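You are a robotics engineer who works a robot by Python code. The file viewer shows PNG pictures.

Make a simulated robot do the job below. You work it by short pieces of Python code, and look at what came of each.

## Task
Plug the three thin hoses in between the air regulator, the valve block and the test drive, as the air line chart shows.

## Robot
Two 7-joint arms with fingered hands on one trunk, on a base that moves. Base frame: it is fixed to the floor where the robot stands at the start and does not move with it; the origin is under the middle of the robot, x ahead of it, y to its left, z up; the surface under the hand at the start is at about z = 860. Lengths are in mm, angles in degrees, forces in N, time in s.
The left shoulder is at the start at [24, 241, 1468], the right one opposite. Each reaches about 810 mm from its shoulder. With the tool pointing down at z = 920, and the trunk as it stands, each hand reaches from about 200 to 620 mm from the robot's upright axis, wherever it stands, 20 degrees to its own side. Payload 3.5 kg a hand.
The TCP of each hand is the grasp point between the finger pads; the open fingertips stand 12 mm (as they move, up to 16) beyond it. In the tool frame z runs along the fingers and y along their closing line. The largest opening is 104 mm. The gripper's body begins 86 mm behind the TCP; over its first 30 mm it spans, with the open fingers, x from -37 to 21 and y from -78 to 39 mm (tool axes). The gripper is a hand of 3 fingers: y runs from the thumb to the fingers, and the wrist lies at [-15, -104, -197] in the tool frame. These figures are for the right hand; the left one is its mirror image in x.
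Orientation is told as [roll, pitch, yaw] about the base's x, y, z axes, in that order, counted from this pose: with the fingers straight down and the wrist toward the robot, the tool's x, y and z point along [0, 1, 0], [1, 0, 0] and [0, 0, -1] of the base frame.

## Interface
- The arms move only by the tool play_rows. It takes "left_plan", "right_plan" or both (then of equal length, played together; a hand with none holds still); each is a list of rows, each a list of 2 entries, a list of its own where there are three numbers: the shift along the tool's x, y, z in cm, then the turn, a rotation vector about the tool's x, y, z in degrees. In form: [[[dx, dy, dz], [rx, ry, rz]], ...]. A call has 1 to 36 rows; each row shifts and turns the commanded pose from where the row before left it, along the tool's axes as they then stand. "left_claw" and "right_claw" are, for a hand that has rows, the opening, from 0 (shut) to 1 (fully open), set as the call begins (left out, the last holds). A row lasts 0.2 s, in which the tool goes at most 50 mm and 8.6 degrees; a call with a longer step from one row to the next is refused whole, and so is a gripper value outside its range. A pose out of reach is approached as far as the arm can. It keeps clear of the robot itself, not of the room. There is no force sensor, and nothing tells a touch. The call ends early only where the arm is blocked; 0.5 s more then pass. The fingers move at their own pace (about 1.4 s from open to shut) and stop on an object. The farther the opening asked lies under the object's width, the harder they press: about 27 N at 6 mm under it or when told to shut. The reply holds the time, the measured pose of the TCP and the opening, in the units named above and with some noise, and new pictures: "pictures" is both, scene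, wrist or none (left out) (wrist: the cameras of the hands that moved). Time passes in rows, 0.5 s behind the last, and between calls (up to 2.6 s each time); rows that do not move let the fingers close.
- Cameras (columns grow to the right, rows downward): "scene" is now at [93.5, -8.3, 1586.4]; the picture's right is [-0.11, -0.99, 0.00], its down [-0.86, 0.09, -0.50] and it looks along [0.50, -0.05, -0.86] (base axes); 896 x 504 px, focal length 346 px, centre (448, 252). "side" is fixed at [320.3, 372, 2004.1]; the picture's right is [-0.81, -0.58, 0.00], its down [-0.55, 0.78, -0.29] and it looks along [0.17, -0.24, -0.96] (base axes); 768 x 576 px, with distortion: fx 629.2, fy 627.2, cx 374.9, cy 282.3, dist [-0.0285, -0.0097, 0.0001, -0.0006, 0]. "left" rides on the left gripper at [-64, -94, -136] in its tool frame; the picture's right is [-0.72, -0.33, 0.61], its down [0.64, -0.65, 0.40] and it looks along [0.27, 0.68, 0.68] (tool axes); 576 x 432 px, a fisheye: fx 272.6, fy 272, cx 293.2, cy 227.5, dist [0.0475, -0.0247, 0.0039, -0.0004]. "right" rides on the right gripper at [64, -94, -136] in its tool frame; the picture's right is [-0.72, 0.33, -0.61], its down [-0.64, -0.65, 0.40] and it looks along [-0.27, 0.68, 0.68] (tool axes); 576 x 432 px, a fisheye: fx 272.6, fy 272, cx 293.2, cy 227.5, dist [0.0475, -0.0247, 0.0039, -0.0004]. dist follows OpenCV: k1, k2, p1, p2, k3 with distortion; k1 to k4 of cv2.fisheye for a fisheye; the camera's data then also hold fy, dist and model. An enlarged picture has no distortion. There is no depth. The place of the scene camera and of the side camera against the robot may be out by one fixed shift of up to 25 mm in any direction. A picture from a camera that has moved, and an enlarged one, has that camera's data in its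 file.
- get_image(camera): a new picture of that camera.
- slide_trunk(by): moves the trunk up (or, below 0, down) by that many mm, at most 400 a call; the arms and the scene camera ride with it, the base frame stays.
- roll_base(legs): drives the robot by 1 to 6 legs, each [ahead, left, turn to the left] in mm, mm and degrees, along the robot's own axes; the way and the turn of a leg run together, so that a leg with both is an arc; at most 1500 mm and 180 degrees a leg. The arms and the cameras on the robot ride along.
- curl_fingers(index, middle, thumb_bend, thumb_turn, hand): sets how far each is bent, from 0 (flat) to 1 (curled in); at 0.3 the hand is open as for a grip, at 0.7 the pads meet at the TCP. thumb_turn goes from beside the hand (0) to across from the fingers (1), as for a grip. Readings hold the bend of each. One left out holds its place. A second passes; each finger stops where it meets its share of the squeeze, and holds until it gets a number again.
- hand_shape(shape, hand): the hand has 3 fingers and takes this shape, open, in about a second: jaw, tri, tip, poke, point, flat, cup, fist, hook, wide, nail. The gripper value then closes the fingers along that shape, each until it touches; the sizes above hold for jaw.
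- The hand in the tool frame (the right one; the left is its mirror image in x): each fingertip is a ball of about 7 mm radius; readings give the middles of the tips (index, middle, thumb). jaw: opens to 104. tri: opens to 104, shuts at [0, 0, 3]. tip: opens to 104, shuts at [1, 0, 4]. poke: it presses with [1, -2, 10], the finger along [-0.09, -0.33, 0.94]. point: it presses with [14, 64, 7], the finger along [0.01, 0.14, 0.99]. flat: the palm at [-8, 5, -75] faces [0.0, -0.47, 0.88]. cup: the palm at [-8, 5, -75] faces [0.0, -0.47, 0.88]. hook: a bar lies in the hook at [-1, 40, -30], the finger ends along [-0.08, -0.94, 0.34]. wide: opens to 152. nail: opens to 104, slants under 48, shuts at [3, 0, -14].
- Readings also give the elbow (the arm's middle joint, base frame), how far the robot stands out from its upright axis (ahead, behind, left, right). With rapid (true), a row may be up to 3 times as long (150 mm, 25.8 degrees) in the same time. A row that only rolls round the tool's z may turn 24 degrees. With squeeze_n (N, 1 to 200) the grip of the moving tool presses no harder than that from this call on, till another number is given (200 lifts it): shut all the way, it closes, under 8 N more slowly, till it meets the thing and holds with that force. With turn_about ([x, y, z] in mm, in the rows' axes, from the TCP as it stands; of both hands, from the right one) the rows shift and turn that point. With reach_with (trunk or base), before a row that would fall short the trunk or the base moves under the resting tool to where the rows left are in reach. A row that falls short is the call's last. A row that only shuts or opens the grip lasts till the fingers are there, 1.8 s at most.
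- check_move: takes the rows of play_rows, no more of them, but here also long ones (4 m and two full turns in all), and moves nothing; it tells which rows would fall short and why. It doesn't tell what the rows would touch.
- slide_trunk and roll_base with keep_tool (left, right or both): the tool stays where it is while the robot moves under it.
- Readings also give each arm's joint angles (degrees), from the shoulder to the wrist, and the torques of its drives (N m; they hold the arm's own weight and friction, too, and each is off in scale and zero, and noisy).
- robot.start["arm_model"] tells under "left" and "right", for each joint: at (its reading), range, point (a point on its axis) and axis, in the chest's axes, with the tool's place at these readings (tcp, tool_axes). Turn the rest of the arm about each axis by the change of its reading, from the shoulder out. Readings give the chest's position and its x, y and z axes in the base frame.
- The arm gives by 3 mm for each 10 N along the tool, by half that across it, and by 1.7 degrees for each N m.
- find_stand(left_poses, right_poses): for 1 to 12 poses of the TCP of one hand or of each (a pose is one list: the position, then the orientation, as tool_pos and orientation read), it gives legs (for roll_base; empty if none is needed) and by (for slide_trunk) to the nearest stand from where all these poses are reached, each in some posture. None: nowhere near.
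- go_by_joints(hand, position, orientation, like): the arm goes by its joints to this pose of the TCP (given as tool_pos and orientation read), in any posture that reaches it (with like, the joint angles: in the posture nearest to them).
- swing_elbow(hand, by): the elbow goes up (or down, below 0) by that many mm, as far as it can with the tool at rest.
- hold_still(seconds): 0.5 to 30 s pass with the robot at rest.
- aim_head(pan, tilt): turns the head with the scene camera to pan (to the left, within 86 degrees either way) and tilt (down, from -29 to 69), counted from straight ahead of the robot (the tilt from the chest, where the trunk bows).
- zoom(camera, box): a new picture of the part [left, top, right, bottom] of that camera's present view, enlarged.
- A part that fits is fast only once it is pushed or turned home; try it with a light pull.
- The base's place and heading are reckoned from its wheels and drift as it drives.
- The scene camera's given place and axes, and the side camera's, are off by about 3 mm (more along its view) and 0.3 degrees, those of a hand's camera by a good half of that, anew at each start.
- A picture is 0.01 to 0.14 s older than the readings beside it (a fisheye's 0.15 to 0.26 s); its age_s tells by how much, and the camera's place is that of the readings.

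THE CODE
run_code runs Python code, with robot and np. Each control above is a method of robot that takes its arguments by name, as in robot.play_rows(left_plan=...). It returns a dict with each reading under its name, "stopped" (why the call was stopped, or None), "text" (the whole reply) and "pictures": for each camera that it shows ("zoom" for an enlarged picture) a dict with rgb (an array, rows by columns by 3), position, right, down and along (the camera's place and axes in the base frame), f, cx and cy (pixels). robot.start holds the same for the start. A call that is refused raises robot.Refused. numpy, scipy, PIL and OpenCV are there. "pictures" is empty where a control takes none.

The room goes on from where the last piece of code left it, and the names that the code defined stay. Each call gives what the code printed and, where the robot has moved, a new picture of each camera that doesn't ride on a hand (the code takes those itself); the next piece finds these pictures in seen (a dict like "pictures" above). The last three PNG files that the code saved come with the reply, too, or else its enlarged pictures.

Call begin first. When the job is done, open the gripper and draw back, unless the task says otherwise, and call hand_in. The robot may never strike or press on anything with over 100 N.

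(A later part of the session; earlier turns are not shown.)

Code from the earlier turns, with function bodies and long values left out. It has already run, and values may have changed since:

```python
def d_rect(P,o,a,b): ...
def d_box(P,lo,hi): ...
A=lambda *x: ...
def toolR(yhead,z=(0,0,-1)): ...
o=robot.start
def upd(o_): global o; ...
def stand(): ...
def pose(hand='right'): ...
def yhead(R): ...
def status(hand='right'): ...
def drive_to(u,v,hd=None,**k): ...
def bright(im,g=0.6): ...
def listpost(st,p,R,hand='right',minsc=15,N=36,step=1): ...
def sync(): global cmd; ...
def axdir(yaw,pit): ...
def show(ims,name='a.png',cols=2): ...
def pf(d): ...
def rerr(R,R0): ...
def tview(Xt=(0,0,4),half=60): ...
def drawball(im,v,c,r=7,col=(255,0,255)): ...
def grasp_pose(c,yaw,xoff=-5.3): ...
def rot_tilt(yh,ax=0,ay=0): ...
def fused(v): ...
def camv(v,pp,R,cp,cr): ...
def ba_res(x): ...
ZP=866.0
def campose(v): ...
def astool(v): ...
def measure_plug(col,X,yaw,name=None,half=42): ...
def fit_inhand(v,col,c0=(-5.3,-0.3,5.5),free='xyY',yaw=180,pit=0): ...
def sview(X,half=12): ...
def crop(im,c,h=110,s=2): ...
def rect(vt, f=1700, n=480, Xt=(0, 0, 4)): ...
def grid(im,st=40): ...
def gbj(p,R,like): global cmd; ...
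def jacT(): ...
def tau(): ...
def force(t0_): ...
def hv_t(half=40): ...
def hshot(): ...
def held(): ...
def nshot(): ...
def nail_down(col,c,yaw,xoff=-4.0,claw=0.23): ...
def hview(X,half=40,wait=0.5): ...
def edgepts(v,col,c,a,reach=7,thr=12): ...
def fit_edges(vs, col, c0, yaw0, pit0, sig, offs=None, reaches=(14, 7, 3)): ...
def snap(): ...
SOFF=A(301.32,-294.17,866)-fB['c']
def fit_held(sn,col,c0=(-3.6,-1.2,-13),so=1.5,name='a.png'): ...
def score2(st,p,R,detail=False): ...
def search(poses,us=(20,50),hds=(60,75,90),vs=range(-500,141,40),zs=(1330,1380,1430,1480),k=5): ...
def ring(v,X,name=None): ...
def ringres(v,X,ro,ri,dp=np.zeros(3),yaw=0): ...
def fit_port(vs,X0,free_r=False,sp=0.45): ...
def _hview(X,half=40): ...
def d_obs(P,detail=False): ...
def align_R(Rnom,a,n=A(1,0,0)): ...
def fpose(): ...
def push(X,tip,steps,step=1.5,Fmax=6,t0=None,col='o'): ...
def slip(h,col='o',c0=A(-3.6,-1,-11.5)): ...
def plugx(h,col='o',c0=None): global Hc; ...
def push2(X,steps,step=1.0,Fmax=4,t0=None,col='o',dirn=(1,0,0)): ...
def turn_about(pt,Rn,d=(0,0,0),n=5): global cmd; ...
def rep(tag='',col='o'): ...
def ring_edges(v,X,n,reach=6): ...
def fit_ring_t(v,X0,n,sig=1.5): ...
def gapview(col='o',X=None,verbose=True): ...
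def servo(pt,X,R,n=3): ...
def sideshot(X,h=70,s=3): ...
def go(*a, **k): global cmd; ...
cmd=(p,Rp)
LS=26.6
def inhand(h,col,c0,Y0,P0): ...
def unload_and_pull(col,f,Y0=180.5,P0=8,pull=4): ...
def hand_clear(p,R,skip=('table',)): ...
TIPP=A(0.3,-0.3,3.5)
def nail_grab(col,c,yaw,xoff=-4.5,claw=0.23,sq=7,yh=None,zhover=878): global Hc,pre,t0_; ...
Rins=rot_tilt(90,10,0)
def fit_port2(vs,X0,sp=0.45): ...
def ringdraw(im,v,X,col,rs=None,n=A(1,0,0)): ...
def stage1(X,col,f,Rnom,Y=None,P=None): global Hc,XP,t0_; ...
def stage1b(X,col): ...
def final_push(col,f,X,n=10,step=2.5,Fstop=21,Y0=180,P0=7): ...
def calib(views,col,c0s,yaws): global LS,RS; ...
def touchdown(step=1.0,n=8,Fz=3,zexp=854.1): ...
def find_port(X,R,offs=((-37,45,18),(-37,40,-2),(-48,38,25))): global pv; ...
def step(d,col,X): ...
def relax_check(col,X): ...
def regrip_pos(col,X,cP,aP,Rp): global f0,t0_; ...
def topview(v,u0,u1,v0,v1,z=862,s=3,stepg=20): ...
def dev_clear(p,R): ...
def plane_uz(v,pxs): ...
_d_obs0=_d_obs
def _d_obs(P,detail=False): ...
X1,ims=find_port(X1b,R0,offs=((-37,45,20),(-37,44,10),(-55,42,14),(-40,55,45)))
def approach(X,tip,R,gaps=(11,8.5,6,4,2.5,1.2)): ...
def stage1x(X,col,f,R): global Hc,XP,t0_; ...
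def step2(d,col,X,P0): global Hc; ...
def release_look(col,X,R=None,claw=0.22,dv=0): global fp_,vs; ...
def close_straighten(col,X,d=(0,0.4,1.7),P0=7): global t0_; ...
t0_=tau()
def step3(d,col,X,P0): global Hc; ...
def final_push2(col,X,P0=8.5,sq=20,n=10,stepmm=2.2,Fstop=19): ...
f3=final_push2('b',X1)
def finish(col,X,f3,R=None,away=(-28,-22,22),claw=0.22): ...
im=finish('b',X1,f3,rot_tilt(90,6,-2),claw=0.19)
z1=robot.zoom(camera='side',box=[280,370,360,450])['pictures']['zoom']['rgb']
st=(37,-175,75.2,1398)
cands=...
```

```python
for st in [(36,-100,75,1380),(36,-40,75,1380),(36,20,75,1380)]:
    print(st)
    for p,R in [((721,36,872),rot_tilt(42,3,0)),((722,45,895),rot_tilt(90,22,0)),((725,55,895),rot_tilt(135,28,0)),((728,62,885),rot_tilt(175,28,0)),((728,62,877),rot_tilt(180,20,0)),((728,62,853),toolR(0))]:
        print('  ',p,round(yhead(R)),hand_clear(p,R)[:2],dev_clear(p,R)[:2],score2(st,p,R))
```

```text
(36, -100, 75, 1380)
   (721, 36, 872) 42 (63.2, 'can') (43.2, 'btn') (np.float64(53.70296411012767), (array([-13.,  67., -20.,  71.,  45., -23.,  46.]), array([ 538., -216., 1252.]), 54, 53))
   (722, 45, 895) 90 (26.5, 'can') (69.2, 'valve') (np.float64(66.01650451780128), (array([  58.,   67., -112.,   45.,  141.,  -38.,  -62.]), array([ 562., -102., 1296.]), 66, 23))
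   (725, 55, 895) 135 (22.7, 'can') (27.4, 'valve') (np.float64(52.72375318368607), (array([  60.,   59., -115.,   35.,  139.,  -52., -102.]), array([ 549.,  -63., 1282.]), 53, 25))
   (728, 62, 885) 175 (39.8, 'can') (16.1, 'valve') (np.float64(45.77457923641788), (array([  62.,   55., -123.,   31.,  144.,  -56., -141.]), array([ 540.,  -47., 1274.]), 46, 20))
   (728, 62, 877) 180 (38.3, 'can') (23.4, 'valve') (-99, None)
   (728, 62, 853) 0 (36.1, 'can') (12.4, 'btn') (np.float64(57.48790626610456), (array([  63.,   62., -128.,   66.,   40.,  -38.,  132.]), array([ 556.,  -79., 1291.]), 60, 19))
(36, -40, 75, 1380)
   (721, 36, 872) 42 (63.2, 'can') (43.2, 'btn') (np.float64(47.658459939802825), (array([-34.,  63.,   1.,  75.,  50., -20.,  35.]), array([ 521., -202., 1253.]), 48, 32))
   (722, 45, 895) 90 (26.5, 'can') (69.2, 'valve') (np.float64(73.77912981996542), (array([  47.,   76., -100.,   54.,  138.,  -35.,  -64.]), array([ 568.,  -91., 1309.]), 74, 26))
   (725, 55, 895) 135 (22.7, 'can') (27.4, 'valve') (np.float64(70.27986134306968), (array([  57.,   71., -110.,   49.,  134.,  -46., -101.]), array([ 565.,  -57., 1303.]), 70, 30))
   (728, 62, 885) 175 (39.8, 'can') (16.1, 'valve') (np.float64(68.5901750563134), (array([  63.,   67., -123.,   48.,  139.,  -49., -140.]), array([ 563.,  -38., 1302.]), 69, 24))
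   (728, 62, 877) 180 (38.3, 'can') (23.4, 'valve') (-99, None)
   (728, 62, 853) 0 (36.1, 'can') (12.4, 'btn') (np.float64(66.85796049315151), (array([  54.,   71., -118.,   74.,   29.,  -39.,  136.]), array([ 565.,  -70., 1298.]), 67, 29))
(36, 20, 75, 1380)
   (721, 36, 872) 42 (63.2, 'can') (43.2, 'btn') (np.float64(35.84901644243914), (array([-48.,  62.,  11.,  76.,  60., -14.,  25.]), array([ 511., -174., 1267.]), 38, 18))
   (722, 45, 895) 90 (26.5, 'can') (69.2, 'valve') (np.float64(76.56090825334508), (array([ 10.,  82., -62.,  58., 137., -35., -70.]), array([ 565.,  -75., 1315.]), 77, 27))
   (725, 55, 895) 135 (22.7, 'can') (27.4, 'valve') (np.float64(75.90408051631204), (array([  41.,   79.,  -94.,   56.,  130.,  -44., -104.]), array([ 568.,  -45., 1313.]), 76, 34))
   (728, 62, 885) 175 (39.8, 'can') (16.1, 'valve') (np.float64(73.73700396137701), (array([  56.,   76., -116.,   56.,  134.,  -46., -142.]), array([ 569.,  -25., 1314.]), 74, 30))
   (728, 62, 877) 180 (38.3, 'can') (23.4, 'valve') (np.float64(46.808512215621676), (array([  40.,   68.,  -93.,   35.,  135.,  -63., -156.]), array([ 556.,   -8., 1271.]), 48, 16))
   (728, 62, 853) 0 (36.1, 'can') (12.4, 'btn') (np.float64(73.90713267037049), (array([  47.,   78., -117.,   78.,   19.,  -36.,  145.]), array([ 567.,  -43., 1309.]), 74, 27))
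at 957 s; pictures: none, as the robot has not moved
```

```python
st=(36,-110,75,1365)
for p,R in [((721,36,872),rot_tilt(42,3,0)),((715,50,900),rot_tilt(0,15,0)),((700,65,900),rot_tilt(-40,20,0)),((684,85,895),rot_tilt(-85,20,4)),((682,88,877),rot_tilt(-85,18,6)),((678,88,853),toolR(95))]:
    print('  ',p,round(yhead(R)),hand_clear(p,R)[:2],dev_clear(p,R)[:2],score2(st,p,R))
go((580,30,1030),rot_tilt(85,10,0),vm=15,quiet=True)
drive_to(36,-110,keep_tool='right'); sync()
upd(robot.slide_trunk(by=1368-stand()[3])); sync(); status()
upd(robot.hand_shape(shape='tip',hand='right'))
go((670,30,1000),rot_tilt(60,12,0),vm=15,quiet=True,claw=0.25); status()
go((722,22,915),rot_tilt(40,6,0),vm=12,quiet=True); status()
dg=measure_plug('g',(721,37,ZP),130)
v=hview((710,25,ZP),80)
show([dg['im'],v['rgb']])
```

```text
(721, 36, 872) 42 (63.2, 'can') (43.2, 'btn') (np.float64(52.73799842752426), (array([ -7.,  73., -32.,  74.,  43., -21.,  57.]), array([ 551., -215., 1262.]), 53, 59))
   (715, 50, 900) 0 (53.0, 'can') (44.3, 'btn') (np.float64(77.65114078110267), (array([  69.,   75., -117.,   73.,   67.,  -40.,   95.]), array([ 572., -139., 1316.]), 78, 30))
   (700, 65, 900) -40 (41.3, 'can') (40.4, 'btn') (np.float64(71.01104477426202), (array([  73.,   69., -120.,   67.,   84.,  -53.,  122.]), array([ 568., -106., 1312.]), 71, 27))
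   (684, 85, 895) -85 (20.3, 'can') (30.4, 'btn') (np.float64(28.53007213686959), (array([ 41.,  63., -67.,  62.,  71., -76., 162.]), array([ 551., -109., 1251.]), 33, 10))
   (682, 88, 877) -85 (17.0, 'can') (16.7, 'btn') (np.float64(21.645449297606874), (array([ 42.,  59., -69.,  58.,  69., -76., 164.]), array([ 542.,  -94., 1239.]), 22, 8))
   (678, 88, 853) 95 (3.3, 'can') (21.7, 'valve') (np.float64(36.56725202939174), (array([ 20.,  66., -58.,  50., 147., -32., -87.]), array([ 546., -158., 1233.]), 37, 17))
right tcp [ 580.79   27.29 1000.7 ] yhead 85.1 zax [ -1. -17. -99.] w 23.0 q [3.4, 108.6, -54.7, 114.7, 66.2, -7.8, 26.4] 
   elbow [ 563.52 -201.51 1441.02] wrist [ 588.58  -43.7  1211.13] clear up (134, 'chart') fore (122, 'chart') cam (88, 'chart') stand [  35.93 -109.64   75.3  1367.2 ] t 962.1
right tcp [671.23  31.32 997.9 ] yhead 60.2 zax [-10. -18. -98.] w 27.3 q [-0.5, 104.9, -47.3, 99.1, 83.9, -15.6, 28.5] 
   elbow [ 568.98 -195.39 1422.85] wrist [ 652.04  -30.62 1212.29] clear up (128, 'chart') fore (128, 'twinB') cam (154, 'chart') stand [  35.93 -109.64   75.3  1367.2 ] t 964.9
right tcp [720.81  21.11 912.9 ] yhead 40.1 zax [ -8.  -7. -99.] w 25.5 q [4.0, 87.5, -51.9, 83.2, 45.0, -18.4, 71.6] 
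   elbow [ 571.67 -199.15 1331.49] wrist [ 667.44  -42.46 1120.15] clear up (95, 'chart') fore (68, 'twinB') cam (135, 'can') stand [  35.93 -109.64   75.3  1367.2 ] t 967.3
plug [718.61  36.59 866.  ] 130.5 med 0.91
at 968 s; pictures: scene, side, a.png
```

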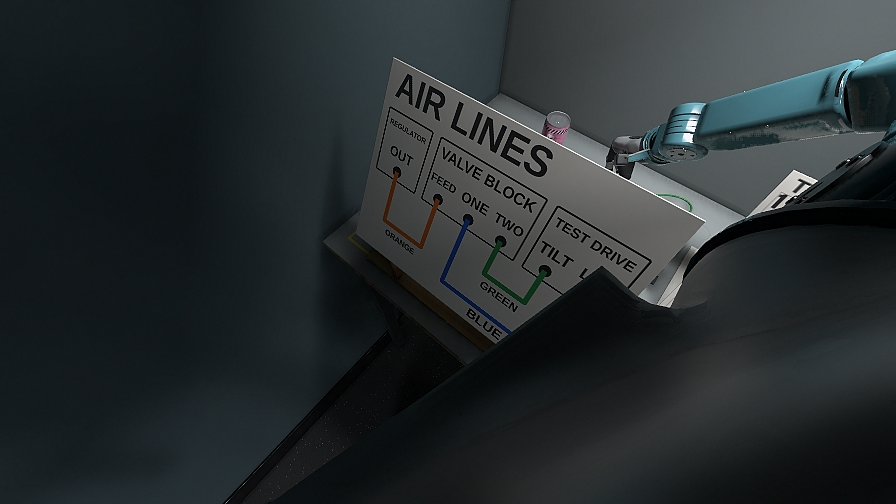

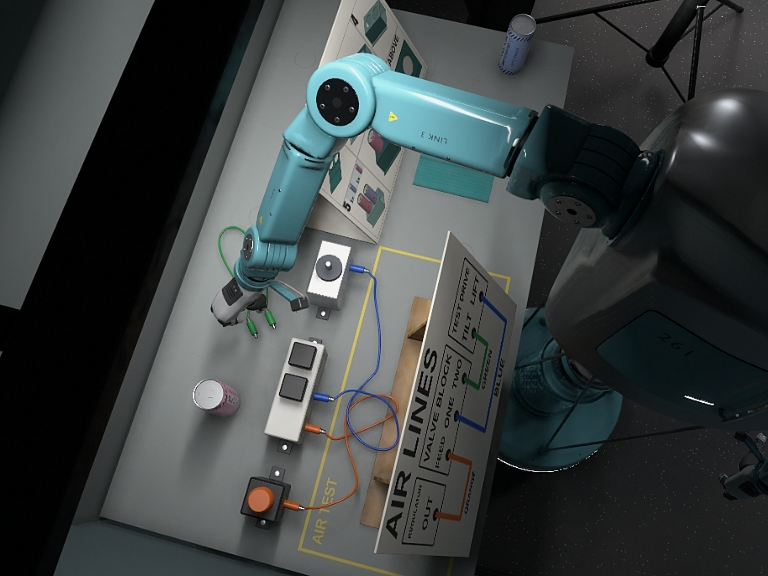

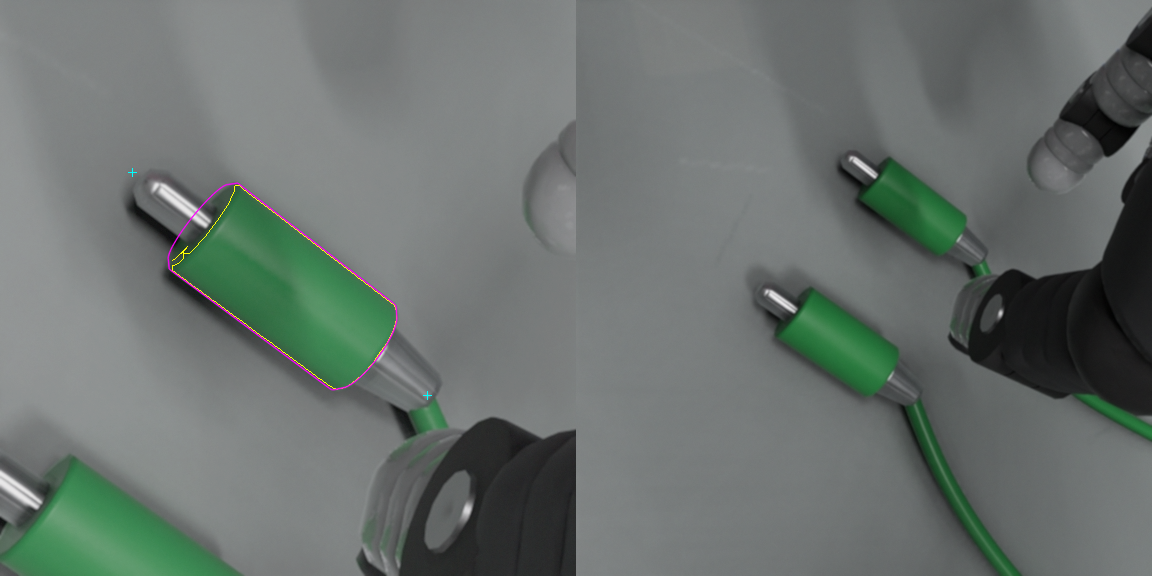

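```python
_d_obs1=_d_obs0
def d_can(P):
    r=np.hypot(P[...,0]-721,P[...,1]-184)-29; h=P[...,2]-995
    return np.where(h>0,np.hypot(np.maximum(r,0),h),r)
def _d_obs(P,detail=False):
    D={'chart':d_rect(P,A(264,-101,948),A(0,421,0),A(149,0,265)),'prop':d_box(P,[264,-100,850],[400,320,1000]),
       'twinF':d_rect(P,A(537,-615,857),A(0,430,0),A(146,0,268)),'twinB':d_rect(P,A(724,-615,857),A(0,430,0),A(-41,0,268)),
       'can':d_can(P),'can2':d_box(P,[330,-685,850],[390,-625,990]),'wallL':450-P[...,1],'wallB':900-P[...,0],
       'table':d_box(P,[229,-745,780],[877,420,857]),'lamp':d_box(P,[555,-1200,1708],[900,450,1740])}
    if detail: return {k:float(np.min(v)) for k,v in D.items()}
    return np.min(np.stack(list(D.values())),0)
def tip_grab(col,c,yh,shift=(0,0,0),claw=0.22,roll=0,pitch=0):
    global t0_
    R=rot_tilt(yh,roll,pitch); X=A(*c)+A(*shift)
    go(X-R@TIPP+A(0,0,26),R,vm=6,wm=3,quiet=True,claw=claw,hold=1)
    e=servo(TIPP,X+A(0,0,8),R); print('servo',e,pose()[0])
    t0_=touchdown(n=9,zexp=873.2); h0=tview((0,0,4),50)
    go(d=(0,0,1.0),vm=3,quiet=True)
    go(claw=0.0,squeeze_n=5,hold=6,quiet=True); print(o['right_gripper_width'],o['right_fingertips'])
    go(d=(0,0,7),vm=3,quiet=True,hold=1); print(o['right_gripper_width']); h1=tview((0,0,4),50)
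    show([h0['rgb'],h1['rgb']])
tip_grab('g',dg['c'],dg['Y']-90,shift=-dg['a']*1.5); status()
```

```text
servo [-0.47  0.34  0.13] [718.58  35.5  877.3 ]
  877.5 [720.04  34.29 877.4 ] [0.31 0.01 1.22]
  876.5 [719.1  33.8 875.5] [ 0.2   0.22 -0.01]
  875.5 [721.09  35.6  874.4 ] [-0.31 -0.33  1.59]
  874.5 [720.04  36.22 873.  ] [0.46 0.12 0.38]
  873.5 [720.47  35.94 872.5 ] [0.02 1.14 2.84]
  872.5 [720.55  35.59 872.4 ] [0.86 2.56 0.1 ]
  871.5 [720.36  35.66 872.5 ] [0.72 0.12 3.23]
14.6 [[1.6, 12.2, 3.5], [-8.5, -2.8, -57.3], [-0.2, -11.8, 2.6]]
14.1
right tcp [720.7   35.43 878.2 ] yhead 40.5 zax [  -0.   -0. -100.] w 14.1 q [-0.2, 79.6, -47.4, 79.3, 17.5, -18.7, 92.7] 
   elbow [ 563.68 -199.59 1290.65] wrist [ 649.98  -43.   1075.22] clear up (76, 'chart') fore (58, 'twinB') cam (130, 'table') stand [  35.93 -109.64   75.3  1367.2 ] t 982.1
at 982 s; pictures: scene, side, a.png
```

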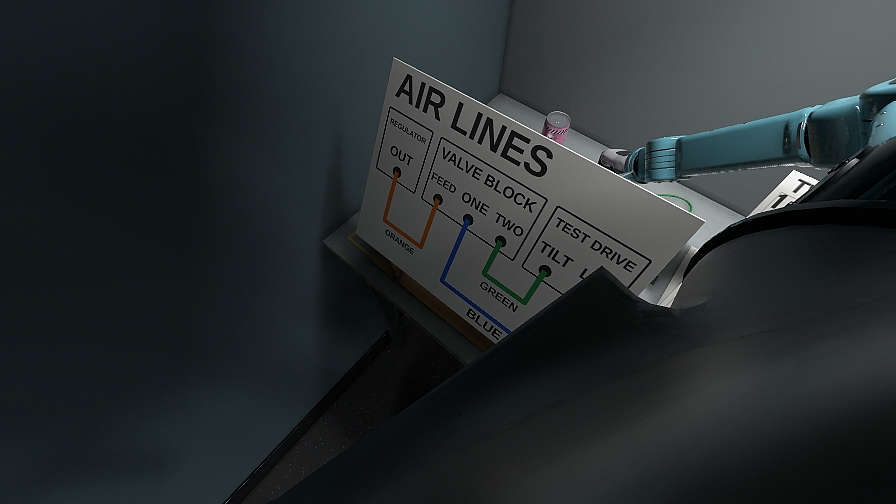

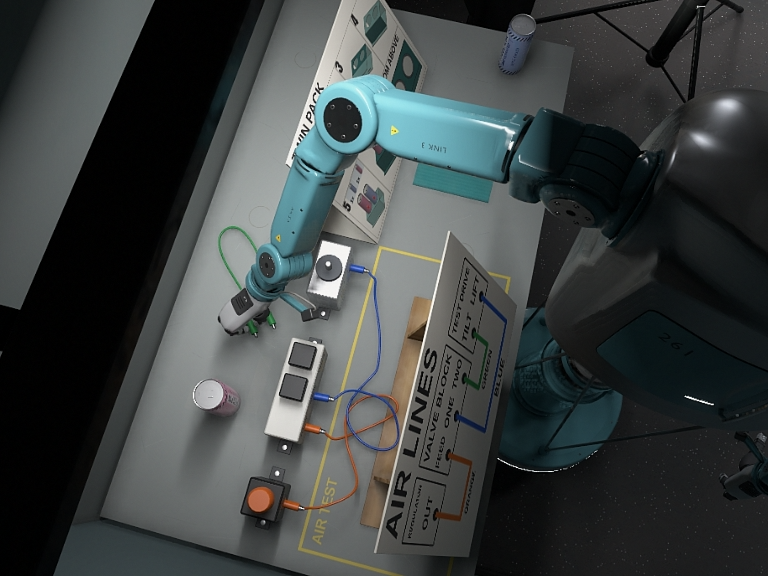

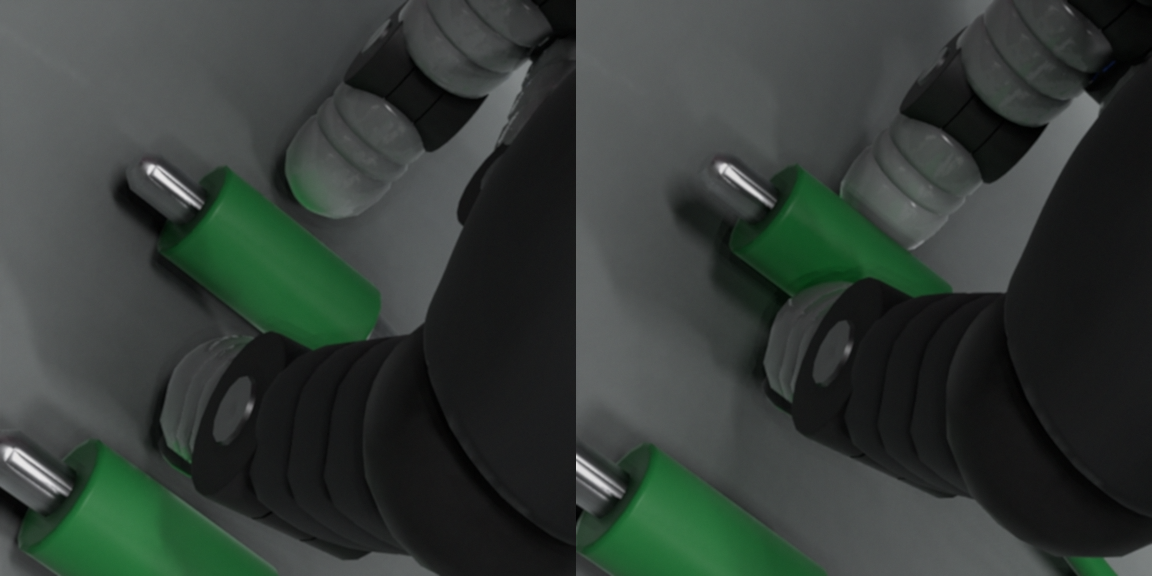

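```python
for p,R in [((720,48,888),rot_tilt(15,12,0)),((712,58,890),rot_tilt(-15,18,0)),((700,68,890),rot_tilt(-45,20,2))]:
    print(hand_clear(p,R)[:2],dev_clear(p,R)[:2])
    go(p,R,vm=5,wm=4,quiet=True); held(); status()
h1=tview((0,0,4),70); show([h1['rgb']])
```

```text
(76.1, 'can') (40.8, 'valve')
right tcp [718.8   48.72 885.1 ] yhead 15.2 zax [-20.  -6. -98.] w 14.1 q [14.5, 75.4, -49.4, 75.1, 51.6, -41.4, 77.4] 
   elbow [ 563.44 -175.92 1275.8 ] wrist [ 663.04   18.36 1100.52] clear up (63, 'chart') fore (90, 'twinB') cam (73, 'can') stand [  35.96 -109.55   75.3  1367.2 ] t 984.4
(39.0, 'can') (41.2, 'valve')
right tcp [711.85  57.87 888.9 ] yhead -14.9 zax [-30.   8. -95.] w 13.3 q [19.5, 69.6, -45.0, 69.5, 56.9, -59.1, 94.8] 
   elbow [ 557.45 -156.27 1254.26] wrist [ 670.36   53.9  1107.75] clear up (47, 'chart') fore (103, 'twinB') cam (35, 'can') stand [  35.93 -109.64   75.3  1367.2 ] t 986.4
(34.6, 'can') (36.0, 'btn')
right tcp [701.08  69.91 888.9 ] yhead -45.2 zax [-21.  27. -94.] w 13.0 q [21.8, 66.0, -43.4, 68.3, 57.9, -69.4, 123.1] 
   elbow [ 553.75 -145.58 1242.11] wrist [ 663.25   73.97 1107.22] clear up (37, 'chart') fore (95, 'can') cam (30, 'can') stand [  35.93 -109.64   75.3  1368.  ] t 988.7
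at 989 s; pictures: scene, side, a.png
```

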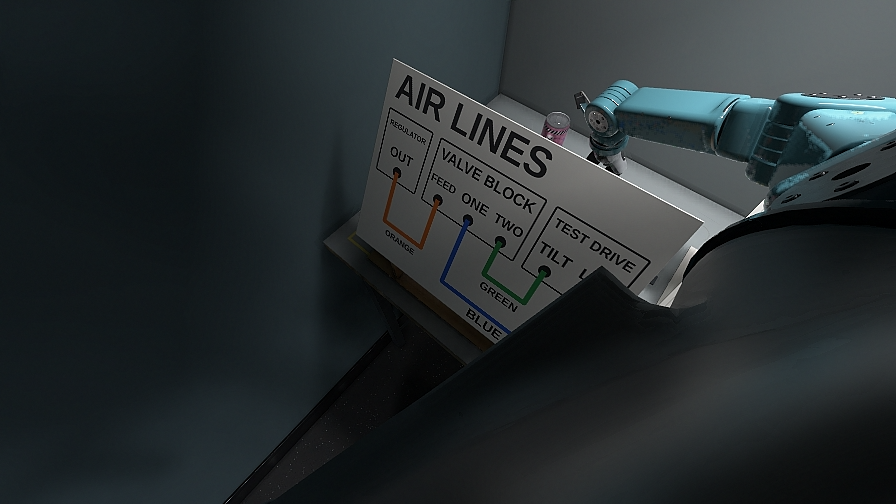

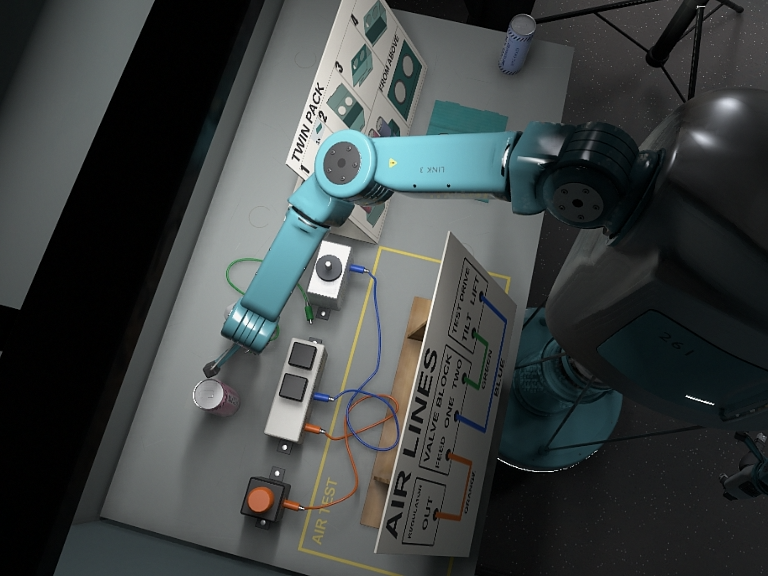

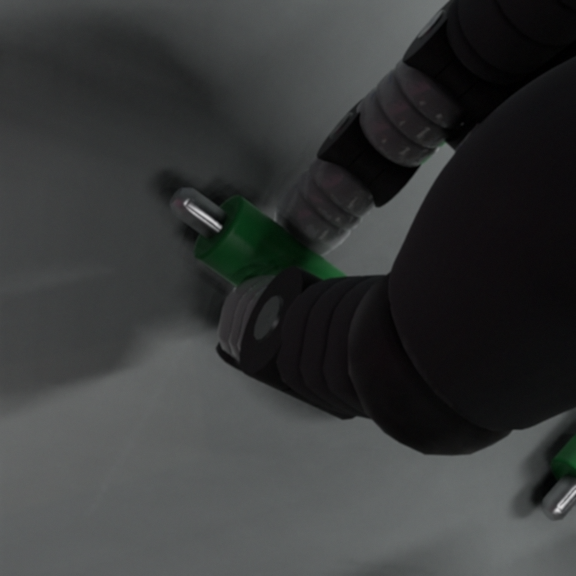

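```python
upd(robot.swing_elbow(hand='right',by=45)); sync(); status()
for p,R in [((692,76,889),rot_tilt(-62,20,4)),((685,82,887),rot_tilt(-80,19,5))]:
    print(hand_clear(p,R)[:2],dev_clear(p,R)[:2])
    go(p,R,vm=5,wm=3,quiet=True); held(); status()
z1=robot.zoom(camera='side',box=[200,240,360,400])['pictures']['zoom']['rgb']
v=hview((670,30,ZP),120)
show([bright(z1,0.7),bright(v['rgb'],0.7)])
```

```text
right tcp [700.99  69.94 888.4 ] yhead -45.2 zax [-21.  27. -94.] w 13.0 q [49.6, 71.1, -86.7, 68.7, 72.2, -58.7, 128.8] 
   elbow [ 568.52 -120.76 1283.35] wrist [ 662.93   75.53 1107.45] clear up (56, 'chart') fore (95, 'can') cam (29, 'can') stand [  35.93 -109.64   75.3  1366.9 ] t 990.5
(35.7, 'can') (30.2, 'btn')
right tcp [690.06  73.02 890.3 ] yhead -61.8 zax [ -9.  34. -94.] w 12.3 q [49.2, 70.2, -84.7, 70.7, 72.2, -63.5, 147.8] 
   elbow [ 567.41 -117.23 1280.66] wrist [ 649.91   88.16 1109.22] clear up (54, 'chart') fore (94, 'can') cam (35, 'can') stand [  35.96 -109.55   75.3  1367.  ] t 992.1
(35.2, 'can') (27.2, 'btn')
right tcp [683.14  78.4  886.8 ] yhead -79.9 zax [  3.  33. -94.] w 12.2 q [52.1, 66.8, -86.8, 67.2, 76.7, -68.3, 163.6] 
   elbow [ 563.28 -100.1  1274.76] wrist [ 646.7  107.7 1106.7] clear up (49, 'chart') fore (84, 'can') cam (33, 'can') stand [  35.93 -109.64   75.3  1367.3 ] t 994.2
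at 995 s; pictures: scene, side, a.png
```

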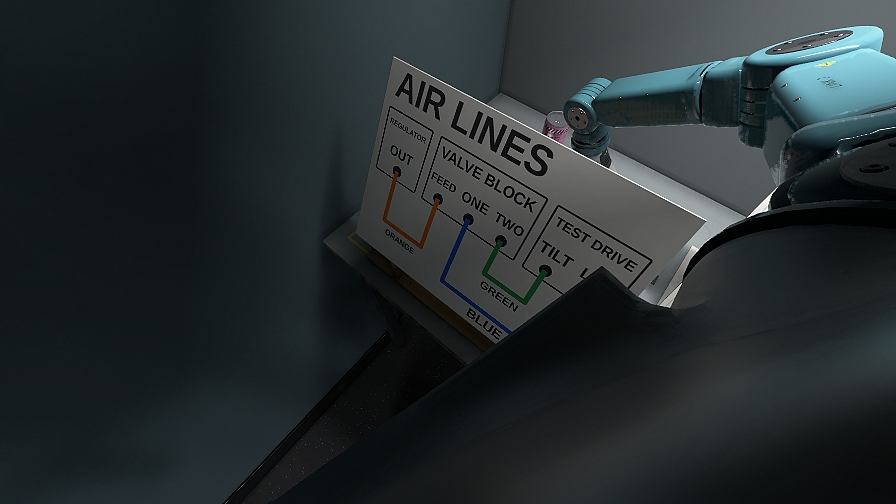

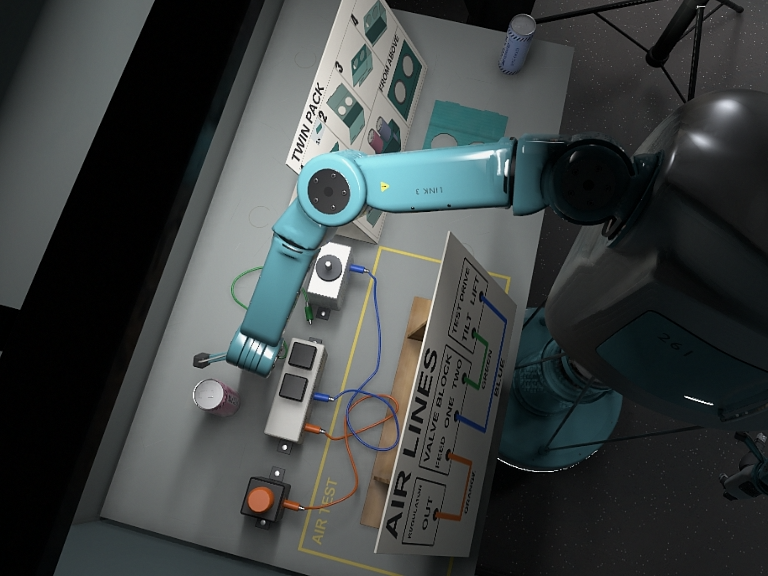

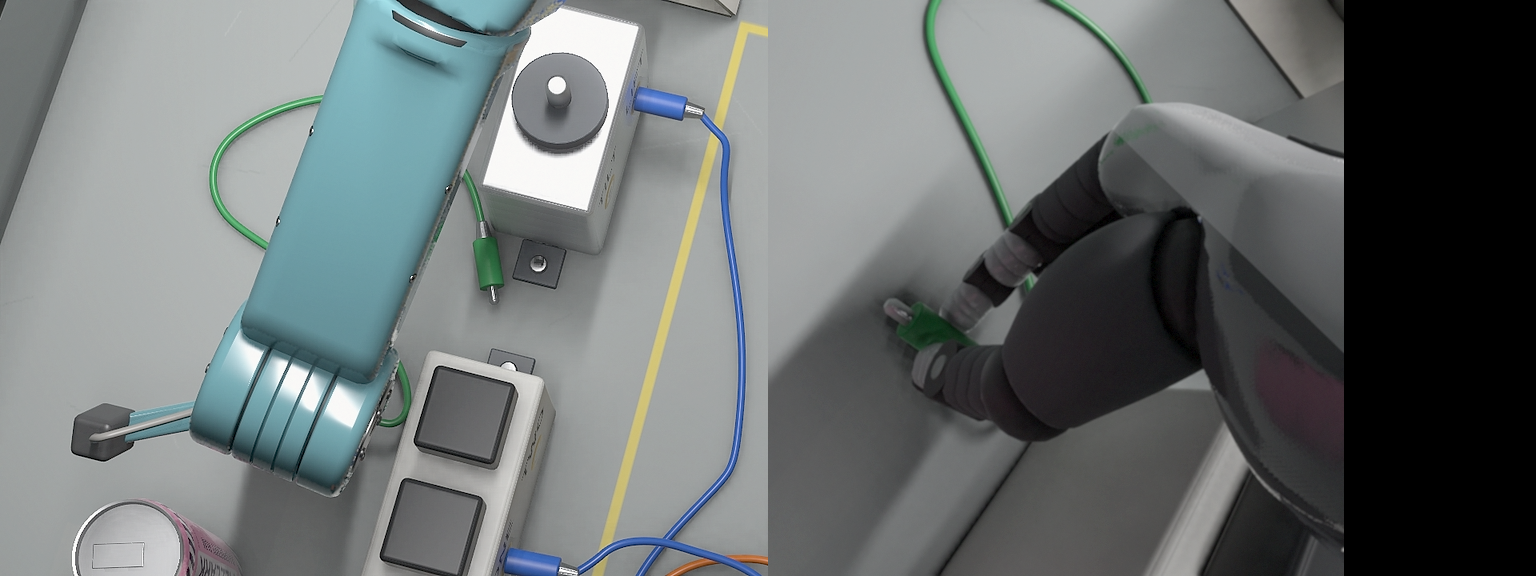

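```python
p,R=(686,86,881),rot_tilt(-80,16,6); print(hand_clear(p,R)[:2],dev_clear(p,R)[:2])
go(p,R,vm=3,wm=2,quiet=True,hold=2); held(); status()
t0_=touchdown(n=7,zexp=877)
go(d=(0,0,1),vm=3,quiet=True)
ims=[tview((0,0,4),60)['rgb']]
go(claw=0.17,hold=4,quiet=True); ims.append(tview((0,0,4),60)['rgb'])
go(claw=0.26,hold=3,quiet=True)
go(d=(0,0,25),R=rot_tilt(-78,19,5),vm=5,quiet=True); ims.append(hview((685,80,ZP),60)['rgb'])
show([bright(i,0.7) for i in ims],cols=3)
```

```text
(24.8, 'can') (22.7, 'valve')
right tcp [684.41  82.74 880.4 ] yhead -79.7 zax [  6.  29. -96.] w 12.2 q [52.7, 63.4, -87.5, 63.9, 74.7, -70.8, 164.7] 
   elbow [ 557.76  -85.52 1265.84] wrist [ 640.61  122.22 1097.43] clear up (41, 'chart') fore (73, 'can') cam (22, 'can') stand [  35.93 -109.64   75.3  1367.3 ] t 995.9
  880.0 [684.76  82.82 880.3 ] [-0.   -0.49  2.04]
  879.0 [684.89  82.34 879.4 ] [ 0.02 -0.07  1.39]
  878.0 [685.33  82.92 877.4 ] [ 0.02 -0.41  1.66]
  877.0 [686.36  84.45 876.8 ] [-0.06 -0.11  1.01]
  876.0 [685.87  83.46 876.5 ] [ 0.17 -0.17  0.52]
  875.0 [685.3   82.82 873.7 ] [-0.39  0.2   1.37]
  874.0 [685.45  82.66 873.7 ] [-0.29 -0.26  1.37]
no touch
at 1007 s; pictures: scene, side, a.png
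```

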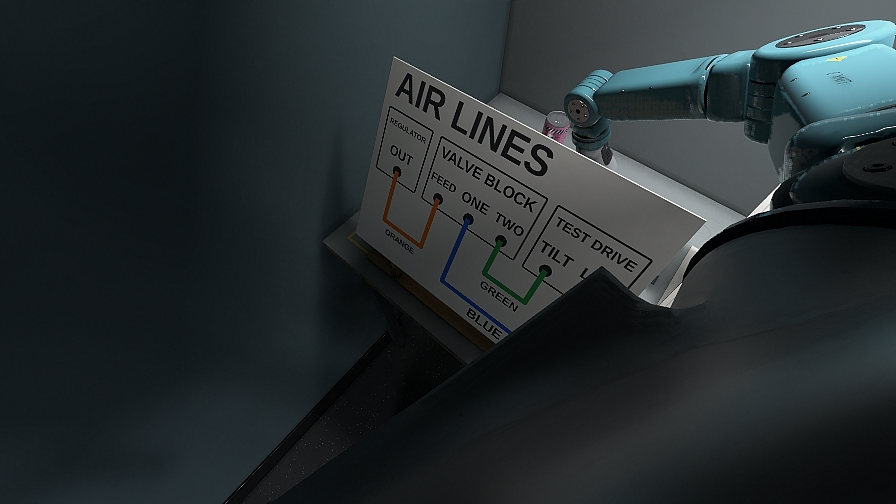

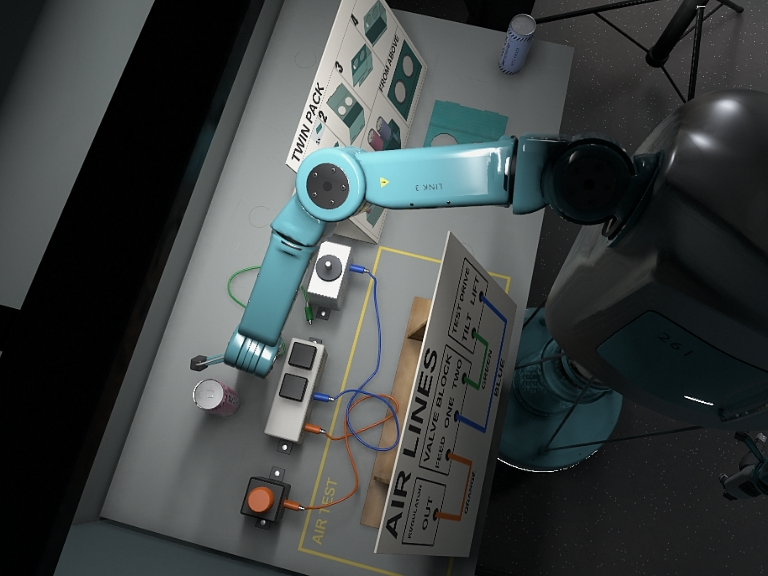

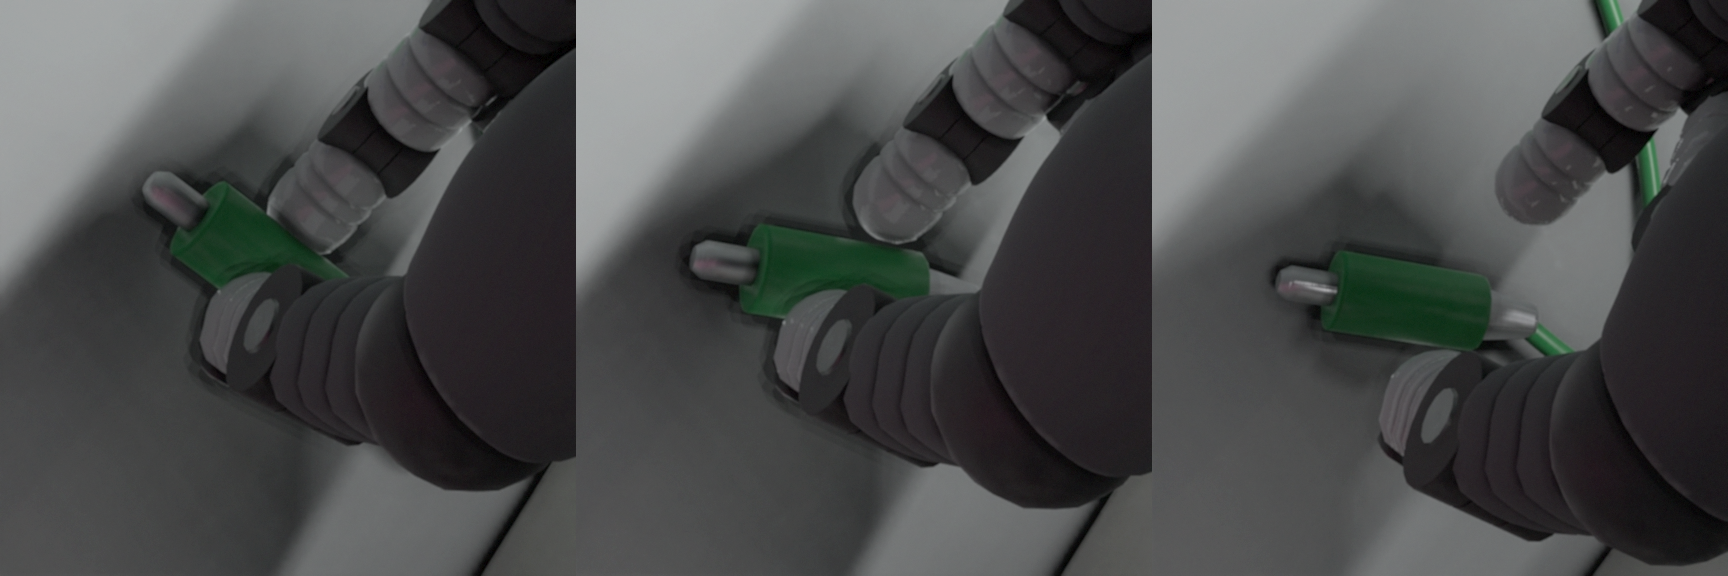

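```python
dg=measure_plug('g',(690,84,ZP),40)
go((700,70,925),rot_tilt(-45,20,2),vm=8,wm=4,quiet=True)
go((712,50,960),rot_tilt(10,15,0),vm=8,wm=5,quiet=True)
go((725,10,985),rot_tilt(45,12,0),vm=10,wm=5,quiet=True); status()
vA=hview((690,20,ZP),140)
sv=sview((690,10,ZP),60); sv['position']=sv['position']+SOFF
show([bright(vA['rgb'],0.8),topview(vA,600,810,-100,140,z=864)])
```

```text
plug [686.59  87.58 866.  ] 36.9 med 5.33
right tcp [724.28   8.27 985.6 ] yhead 45.2 zax [-15. -14. -98.] w 30.1 q [47.2, 97.9, -86.1, 88.2, 83.1, -26.6, 30.0] 
   elbow [ 567.07 -225.23 1375.48] wrist [ 692.42  -47.38 1199.27] clear up (115, 'chart') fore (98, 'twinB') cam (171, 'twinB') stand [  35.93 -109.64   75.3  1365.5 ] t 1015.4
at 1016 s; pictures: scene, side, a.png
```

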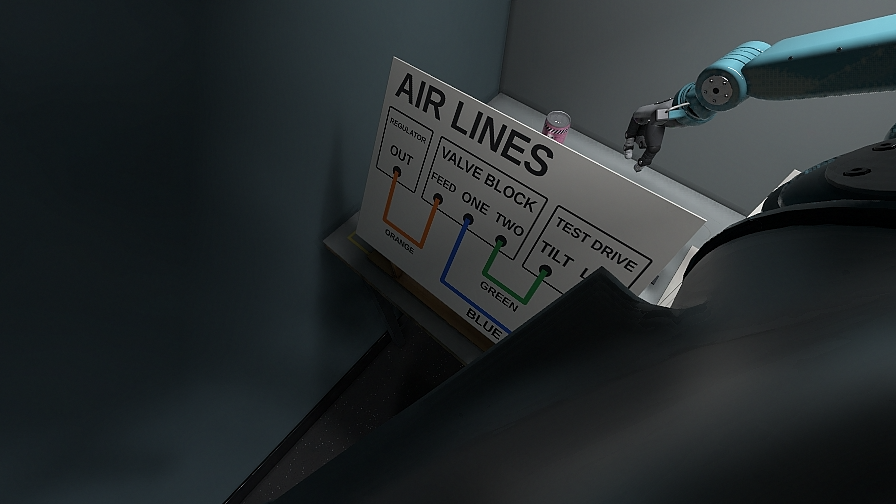

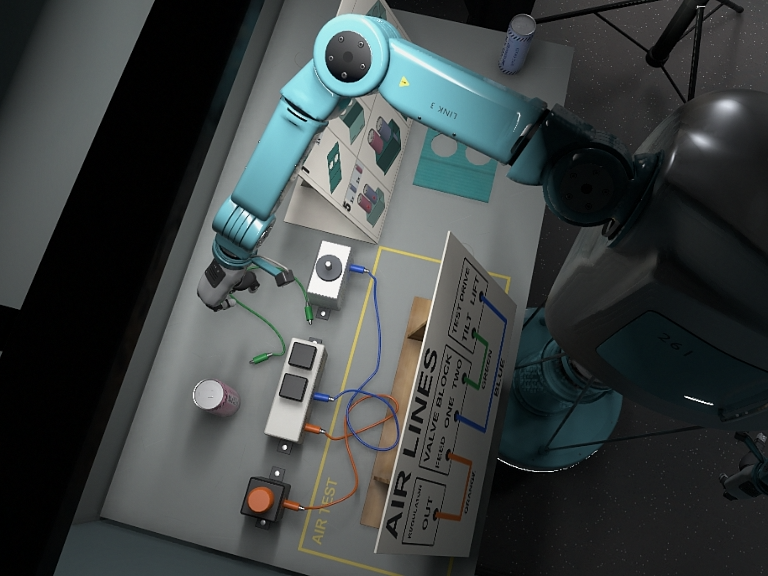

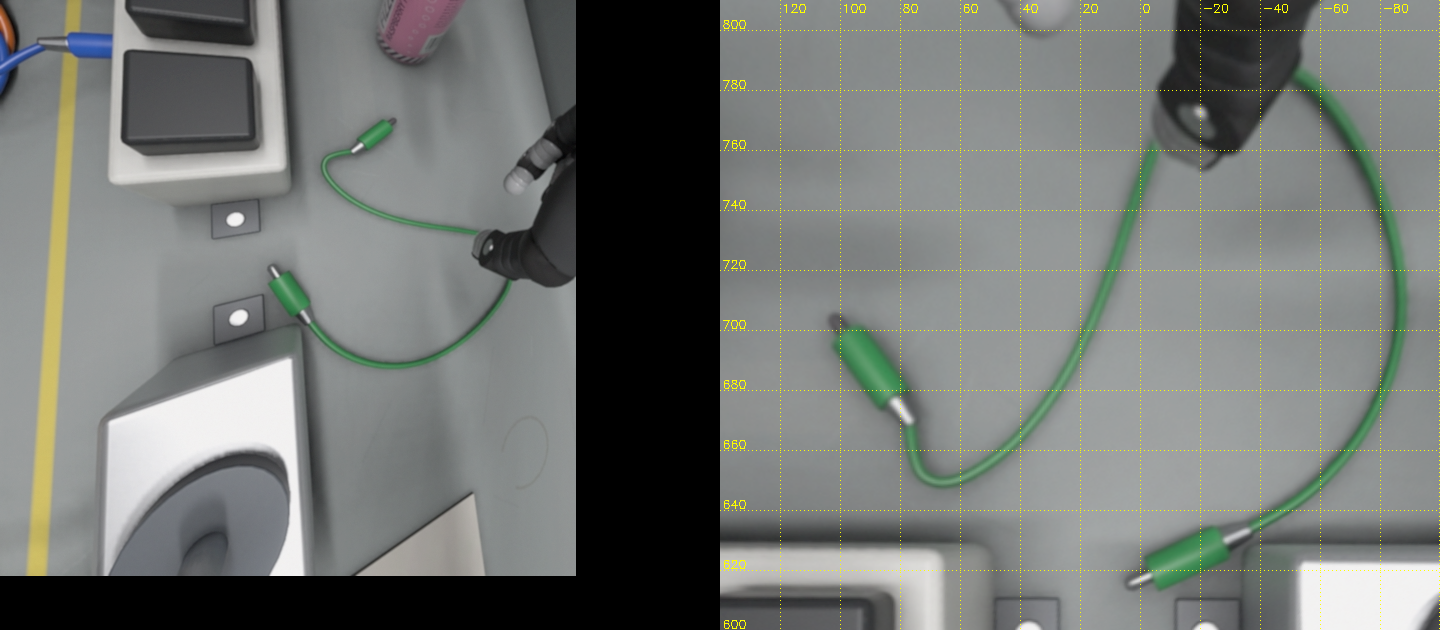

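```python
for yh in (128,116):
    gR=toolR(yh); gp=A(687,88,ZP)-gR@A(-4.5,-0.3,-13); print(yh,gp,hand_clear(gp,gR)[:2],dev_clear(gp,gR)[:2])
    search([(gp,gR),(gp+A(0,0,50),gR)],us=(36,),hds=(60,75,85),vs=range(-140,121,40),zs=(1320,1350,1380),k=3)
```

```text
128 [683.27  85.47 853.  ] (32.1, 'can') (8.6, 'valve')
15 (36, -20, 85, 1350)
      (array([ -15.,   69.,  -29.,   37.,  156.,  -65., -127.]), array([ 553.,  -52., 1228.]), 15, 8)
      (array([ -46.,   72.,    9.,   53.,  147.,  -62., -118.]), array([ 560.,  -91., 1267.]), 38, 17)
14 (36, 20, 85, 1350)
      (array([ -27.,   68.,  -16.,   37.,  154.,  -66., -130.]), array([ 549.,  -36., 1228.]), 14, 10)
      (array([ -55.,   68.,   18.,   54.,  145.,  -64., -120.]), array([ 553.,  -76., 1267.]), 37, 11)
13 (36, -60, 85, 1350)
      (array([   1.,   69.,  -46.,   33.,  159.,  -64., -125.]), array([ 552.,  -62., 1223.]), 13, 5)
      (array([ -30.,   75.,   -7.,   51.,  149.,  -61., -115.]), array([ 565., -103., 1265.]), 37, 15)
116 [682.82  86.3  853.  ] (25.1, 'can') (14.0, 'valve')
22 (36, -20, 85, 1380)
      (array([ -17.,   63.,  -20.,   35.,  152.,  -58., -120.]), array([ 539.,  -61., 1233.]), 22, 12)
      (array([ -42.,   65.,   11.,   54.,  140.,  -55., -109.]), array([ 546., -107., 1270.]), 45, 24)
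20 (36, 60, 85, 1380)
      (array([ -30.,   61.,  -11.,   32.,  157.,  -64., -129.]), array([ 533.,  -16., 1235.]), 20, 7)
      (array([ -53.,   58.,   24.,   52.,  138.,  -61., -116.]), array([ 529.,  -68., 1268.]), 40, 13)
20 (36, -60, 85, 1380)
      (array([  -5.,   64.,  -33.,   32.,  155.,  -57., -118.]), array([ 541.,  -73., 1231.]), 20, 9)
      (array([ -31.,   68.,   -0.,   52.,  142.,  -53., -106.]), array([ 553., -120., 1269.]), 46, 22)
at 1016 s; pictures: none, as the robot has not moved
```

```python
Rf=rot_tilt(92,4,0)
for p,R in [((687,88,874),Rf),((692,82,874),rot_tilt(55,5,0)),((702,72,875),rot_tilt(8,7,5))]:
    print(hand_clear(p,R)[:2],dev_clear(p,R)[:2],score2(tuple(stand()),p,R))
go((700,60,960),rot_tilt(70,10,0),vm=10,wm=4,quiet=True,claw=0.24); status()
go((692,70,915),rot_tilt(90,6,0),vm=8,wm=3,quiet=True); status()
dg=measure_plug('g',(687,88,ZP),38); print(o['right_fingertips'])
show([bright(dg['im'],0.7)])
```

```text
(9.8, 'can') (32.5, 'valve') (np.float64(52.884941178416696), (array([ 32.,  71., -74.,  56., 146., -28., -76.]), array([ 559., -152., 1264.]), 53, 18))
(14.3, 'can') (17.1, 'valve') (np.float64(59.060571512513604), (array([  3.,  70., -36.,  73.,  59., -24.,  30.]), array([ 550., -194., 1249.]), 60, 69))
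(59.1, 'can') (10.9, 'valve') (np.float64(68.54239550734056), (array([  56.,   74., -107.,   78.,   41.,  -36.,  115.]), array([ 568., -140., 1297.]), 69, 40))
right tcp [698.73  56.98 960.  ] yhead 70.1 zax [ -6. -16. -98.] w 25.3 q [47.5, 90.0, -85.4, 82.8, 101.0, -23.7, -8.6] 
   elbow [ 573.7  -196.23 1346.46] wrist [ 689.    -10.5  1171.54] clear up (99, 'chart') fore (106, 'twinB') cam (178, 'can') stand [  35.93 -109.64   75.3  1365.5 ] t 1018.0
right tcp [690.86  68.74 915.7 ] yhead 90.1 zax [  0. -10. -99.] w 25.3 q [40.4, 81.4, -84.4, 68.8, 144.4, -24.5, -68.9] 
   elbow [ 573.92 -169.9  1313.42] wrist [ 707.24  -15.64 1121.57] clear up (82, 'chart') fore (81, 'twinB') cam (147, 'twinF') stand [  35.93 -109.64   75.3  1369.7 ] t 1019.9
plug [687.57  88.53 866.  ] 36.3 med 1.34
[[0.5, 19.1, 4.6], [-8.4, -3.9, -46.8], [0.1, -19.5, 3.1]]
at 1020 s; pictures: scene, side, a.png
```

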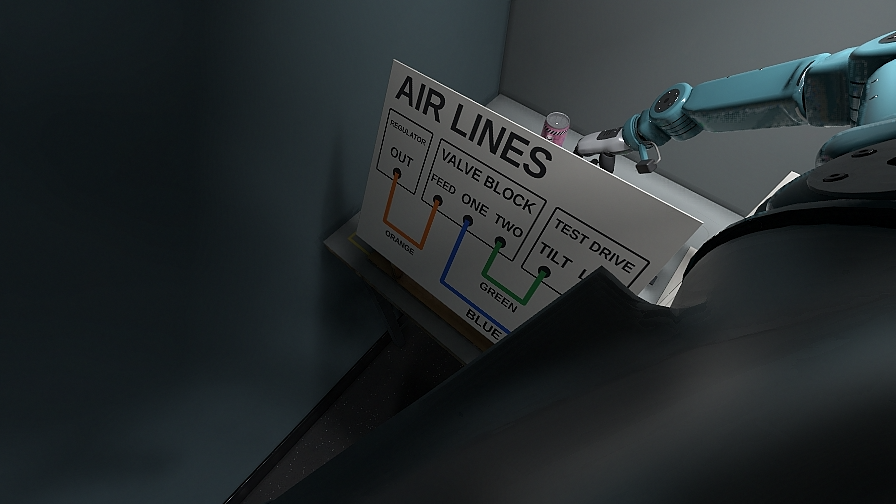

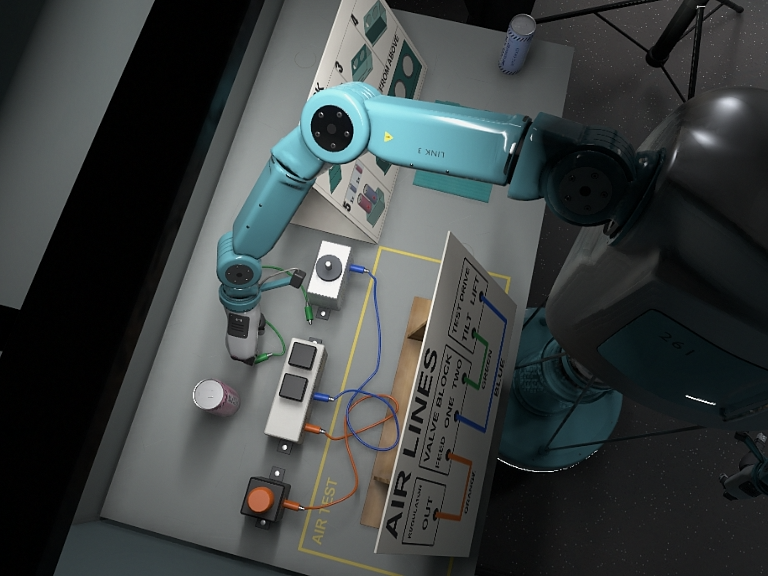

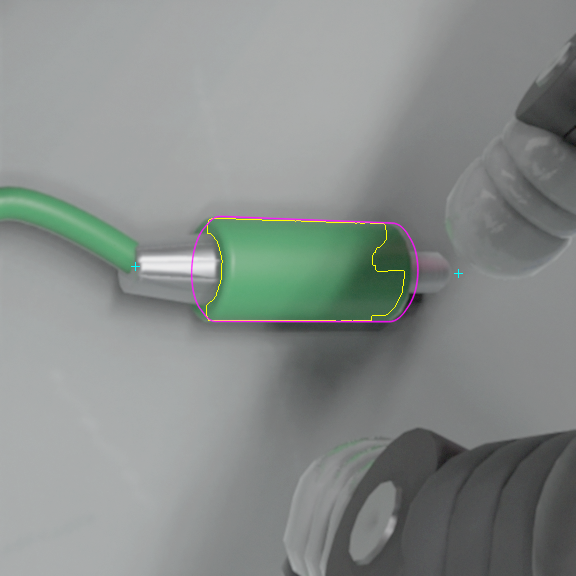

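```python
Rf=rot_tilt(95,2,0); ims=[]
go((687.6,88.5,890),Rf,vm=5,wm=3,quiet=True)
e=servo(TIPP,A(687.6,88.5,877),Rf); print(e); t0_=tau()
go(d=(0,0,-6),vm=2,quiet=True,hold=2); print(pose()[0],force(t0_)); ims.append(tview((0,0,4),60)['rgb'])
off=cmd[0]-A(687.6,88.5,874.5)
for p,R in [((690,84,874.8),rot_tilt(65,4,0)),((696,78,875.2),rot_tilt(35,6,2)),((703,72,875.5),rot_tilt(8,7,5))]:
    go(A(*p)+off,R,vm=3,wm=3,quiet=True,hold=2); ims.append(tview((0,0,4),60)['rgb']); print(pose()[0])
status()
show([bright(i,0.7) for i in ims],cols=2)
```

```text
[-0.32 -0.9  -0.26]
[687.47  88.95 875.8 ] [-0.01 -0.12  1.22]
[689.9   83.61 875.9 ]
[697.23  79.03 875.8 ]
[703.57  72.16 875.5 ]
right tcp [703.57  72.16 875.5 ] yhead 8.2 zax [-13.   7. -99.] w 25.4 q [23.4, 73.5, -64.0, 78.0, 36.5, -40.5, 105.1] 
   elbow [ 562.88 -163.   1275.44] wrist [ 628.97   28.35 1082.04] clear up (63, 'chart') fore (103, 'twinB') cam (71, 'can') stand [  35.93 -109.64   75.3  1374.1 ] t 1036.1
at 1036 s; pictures: scene, side, a.png
```

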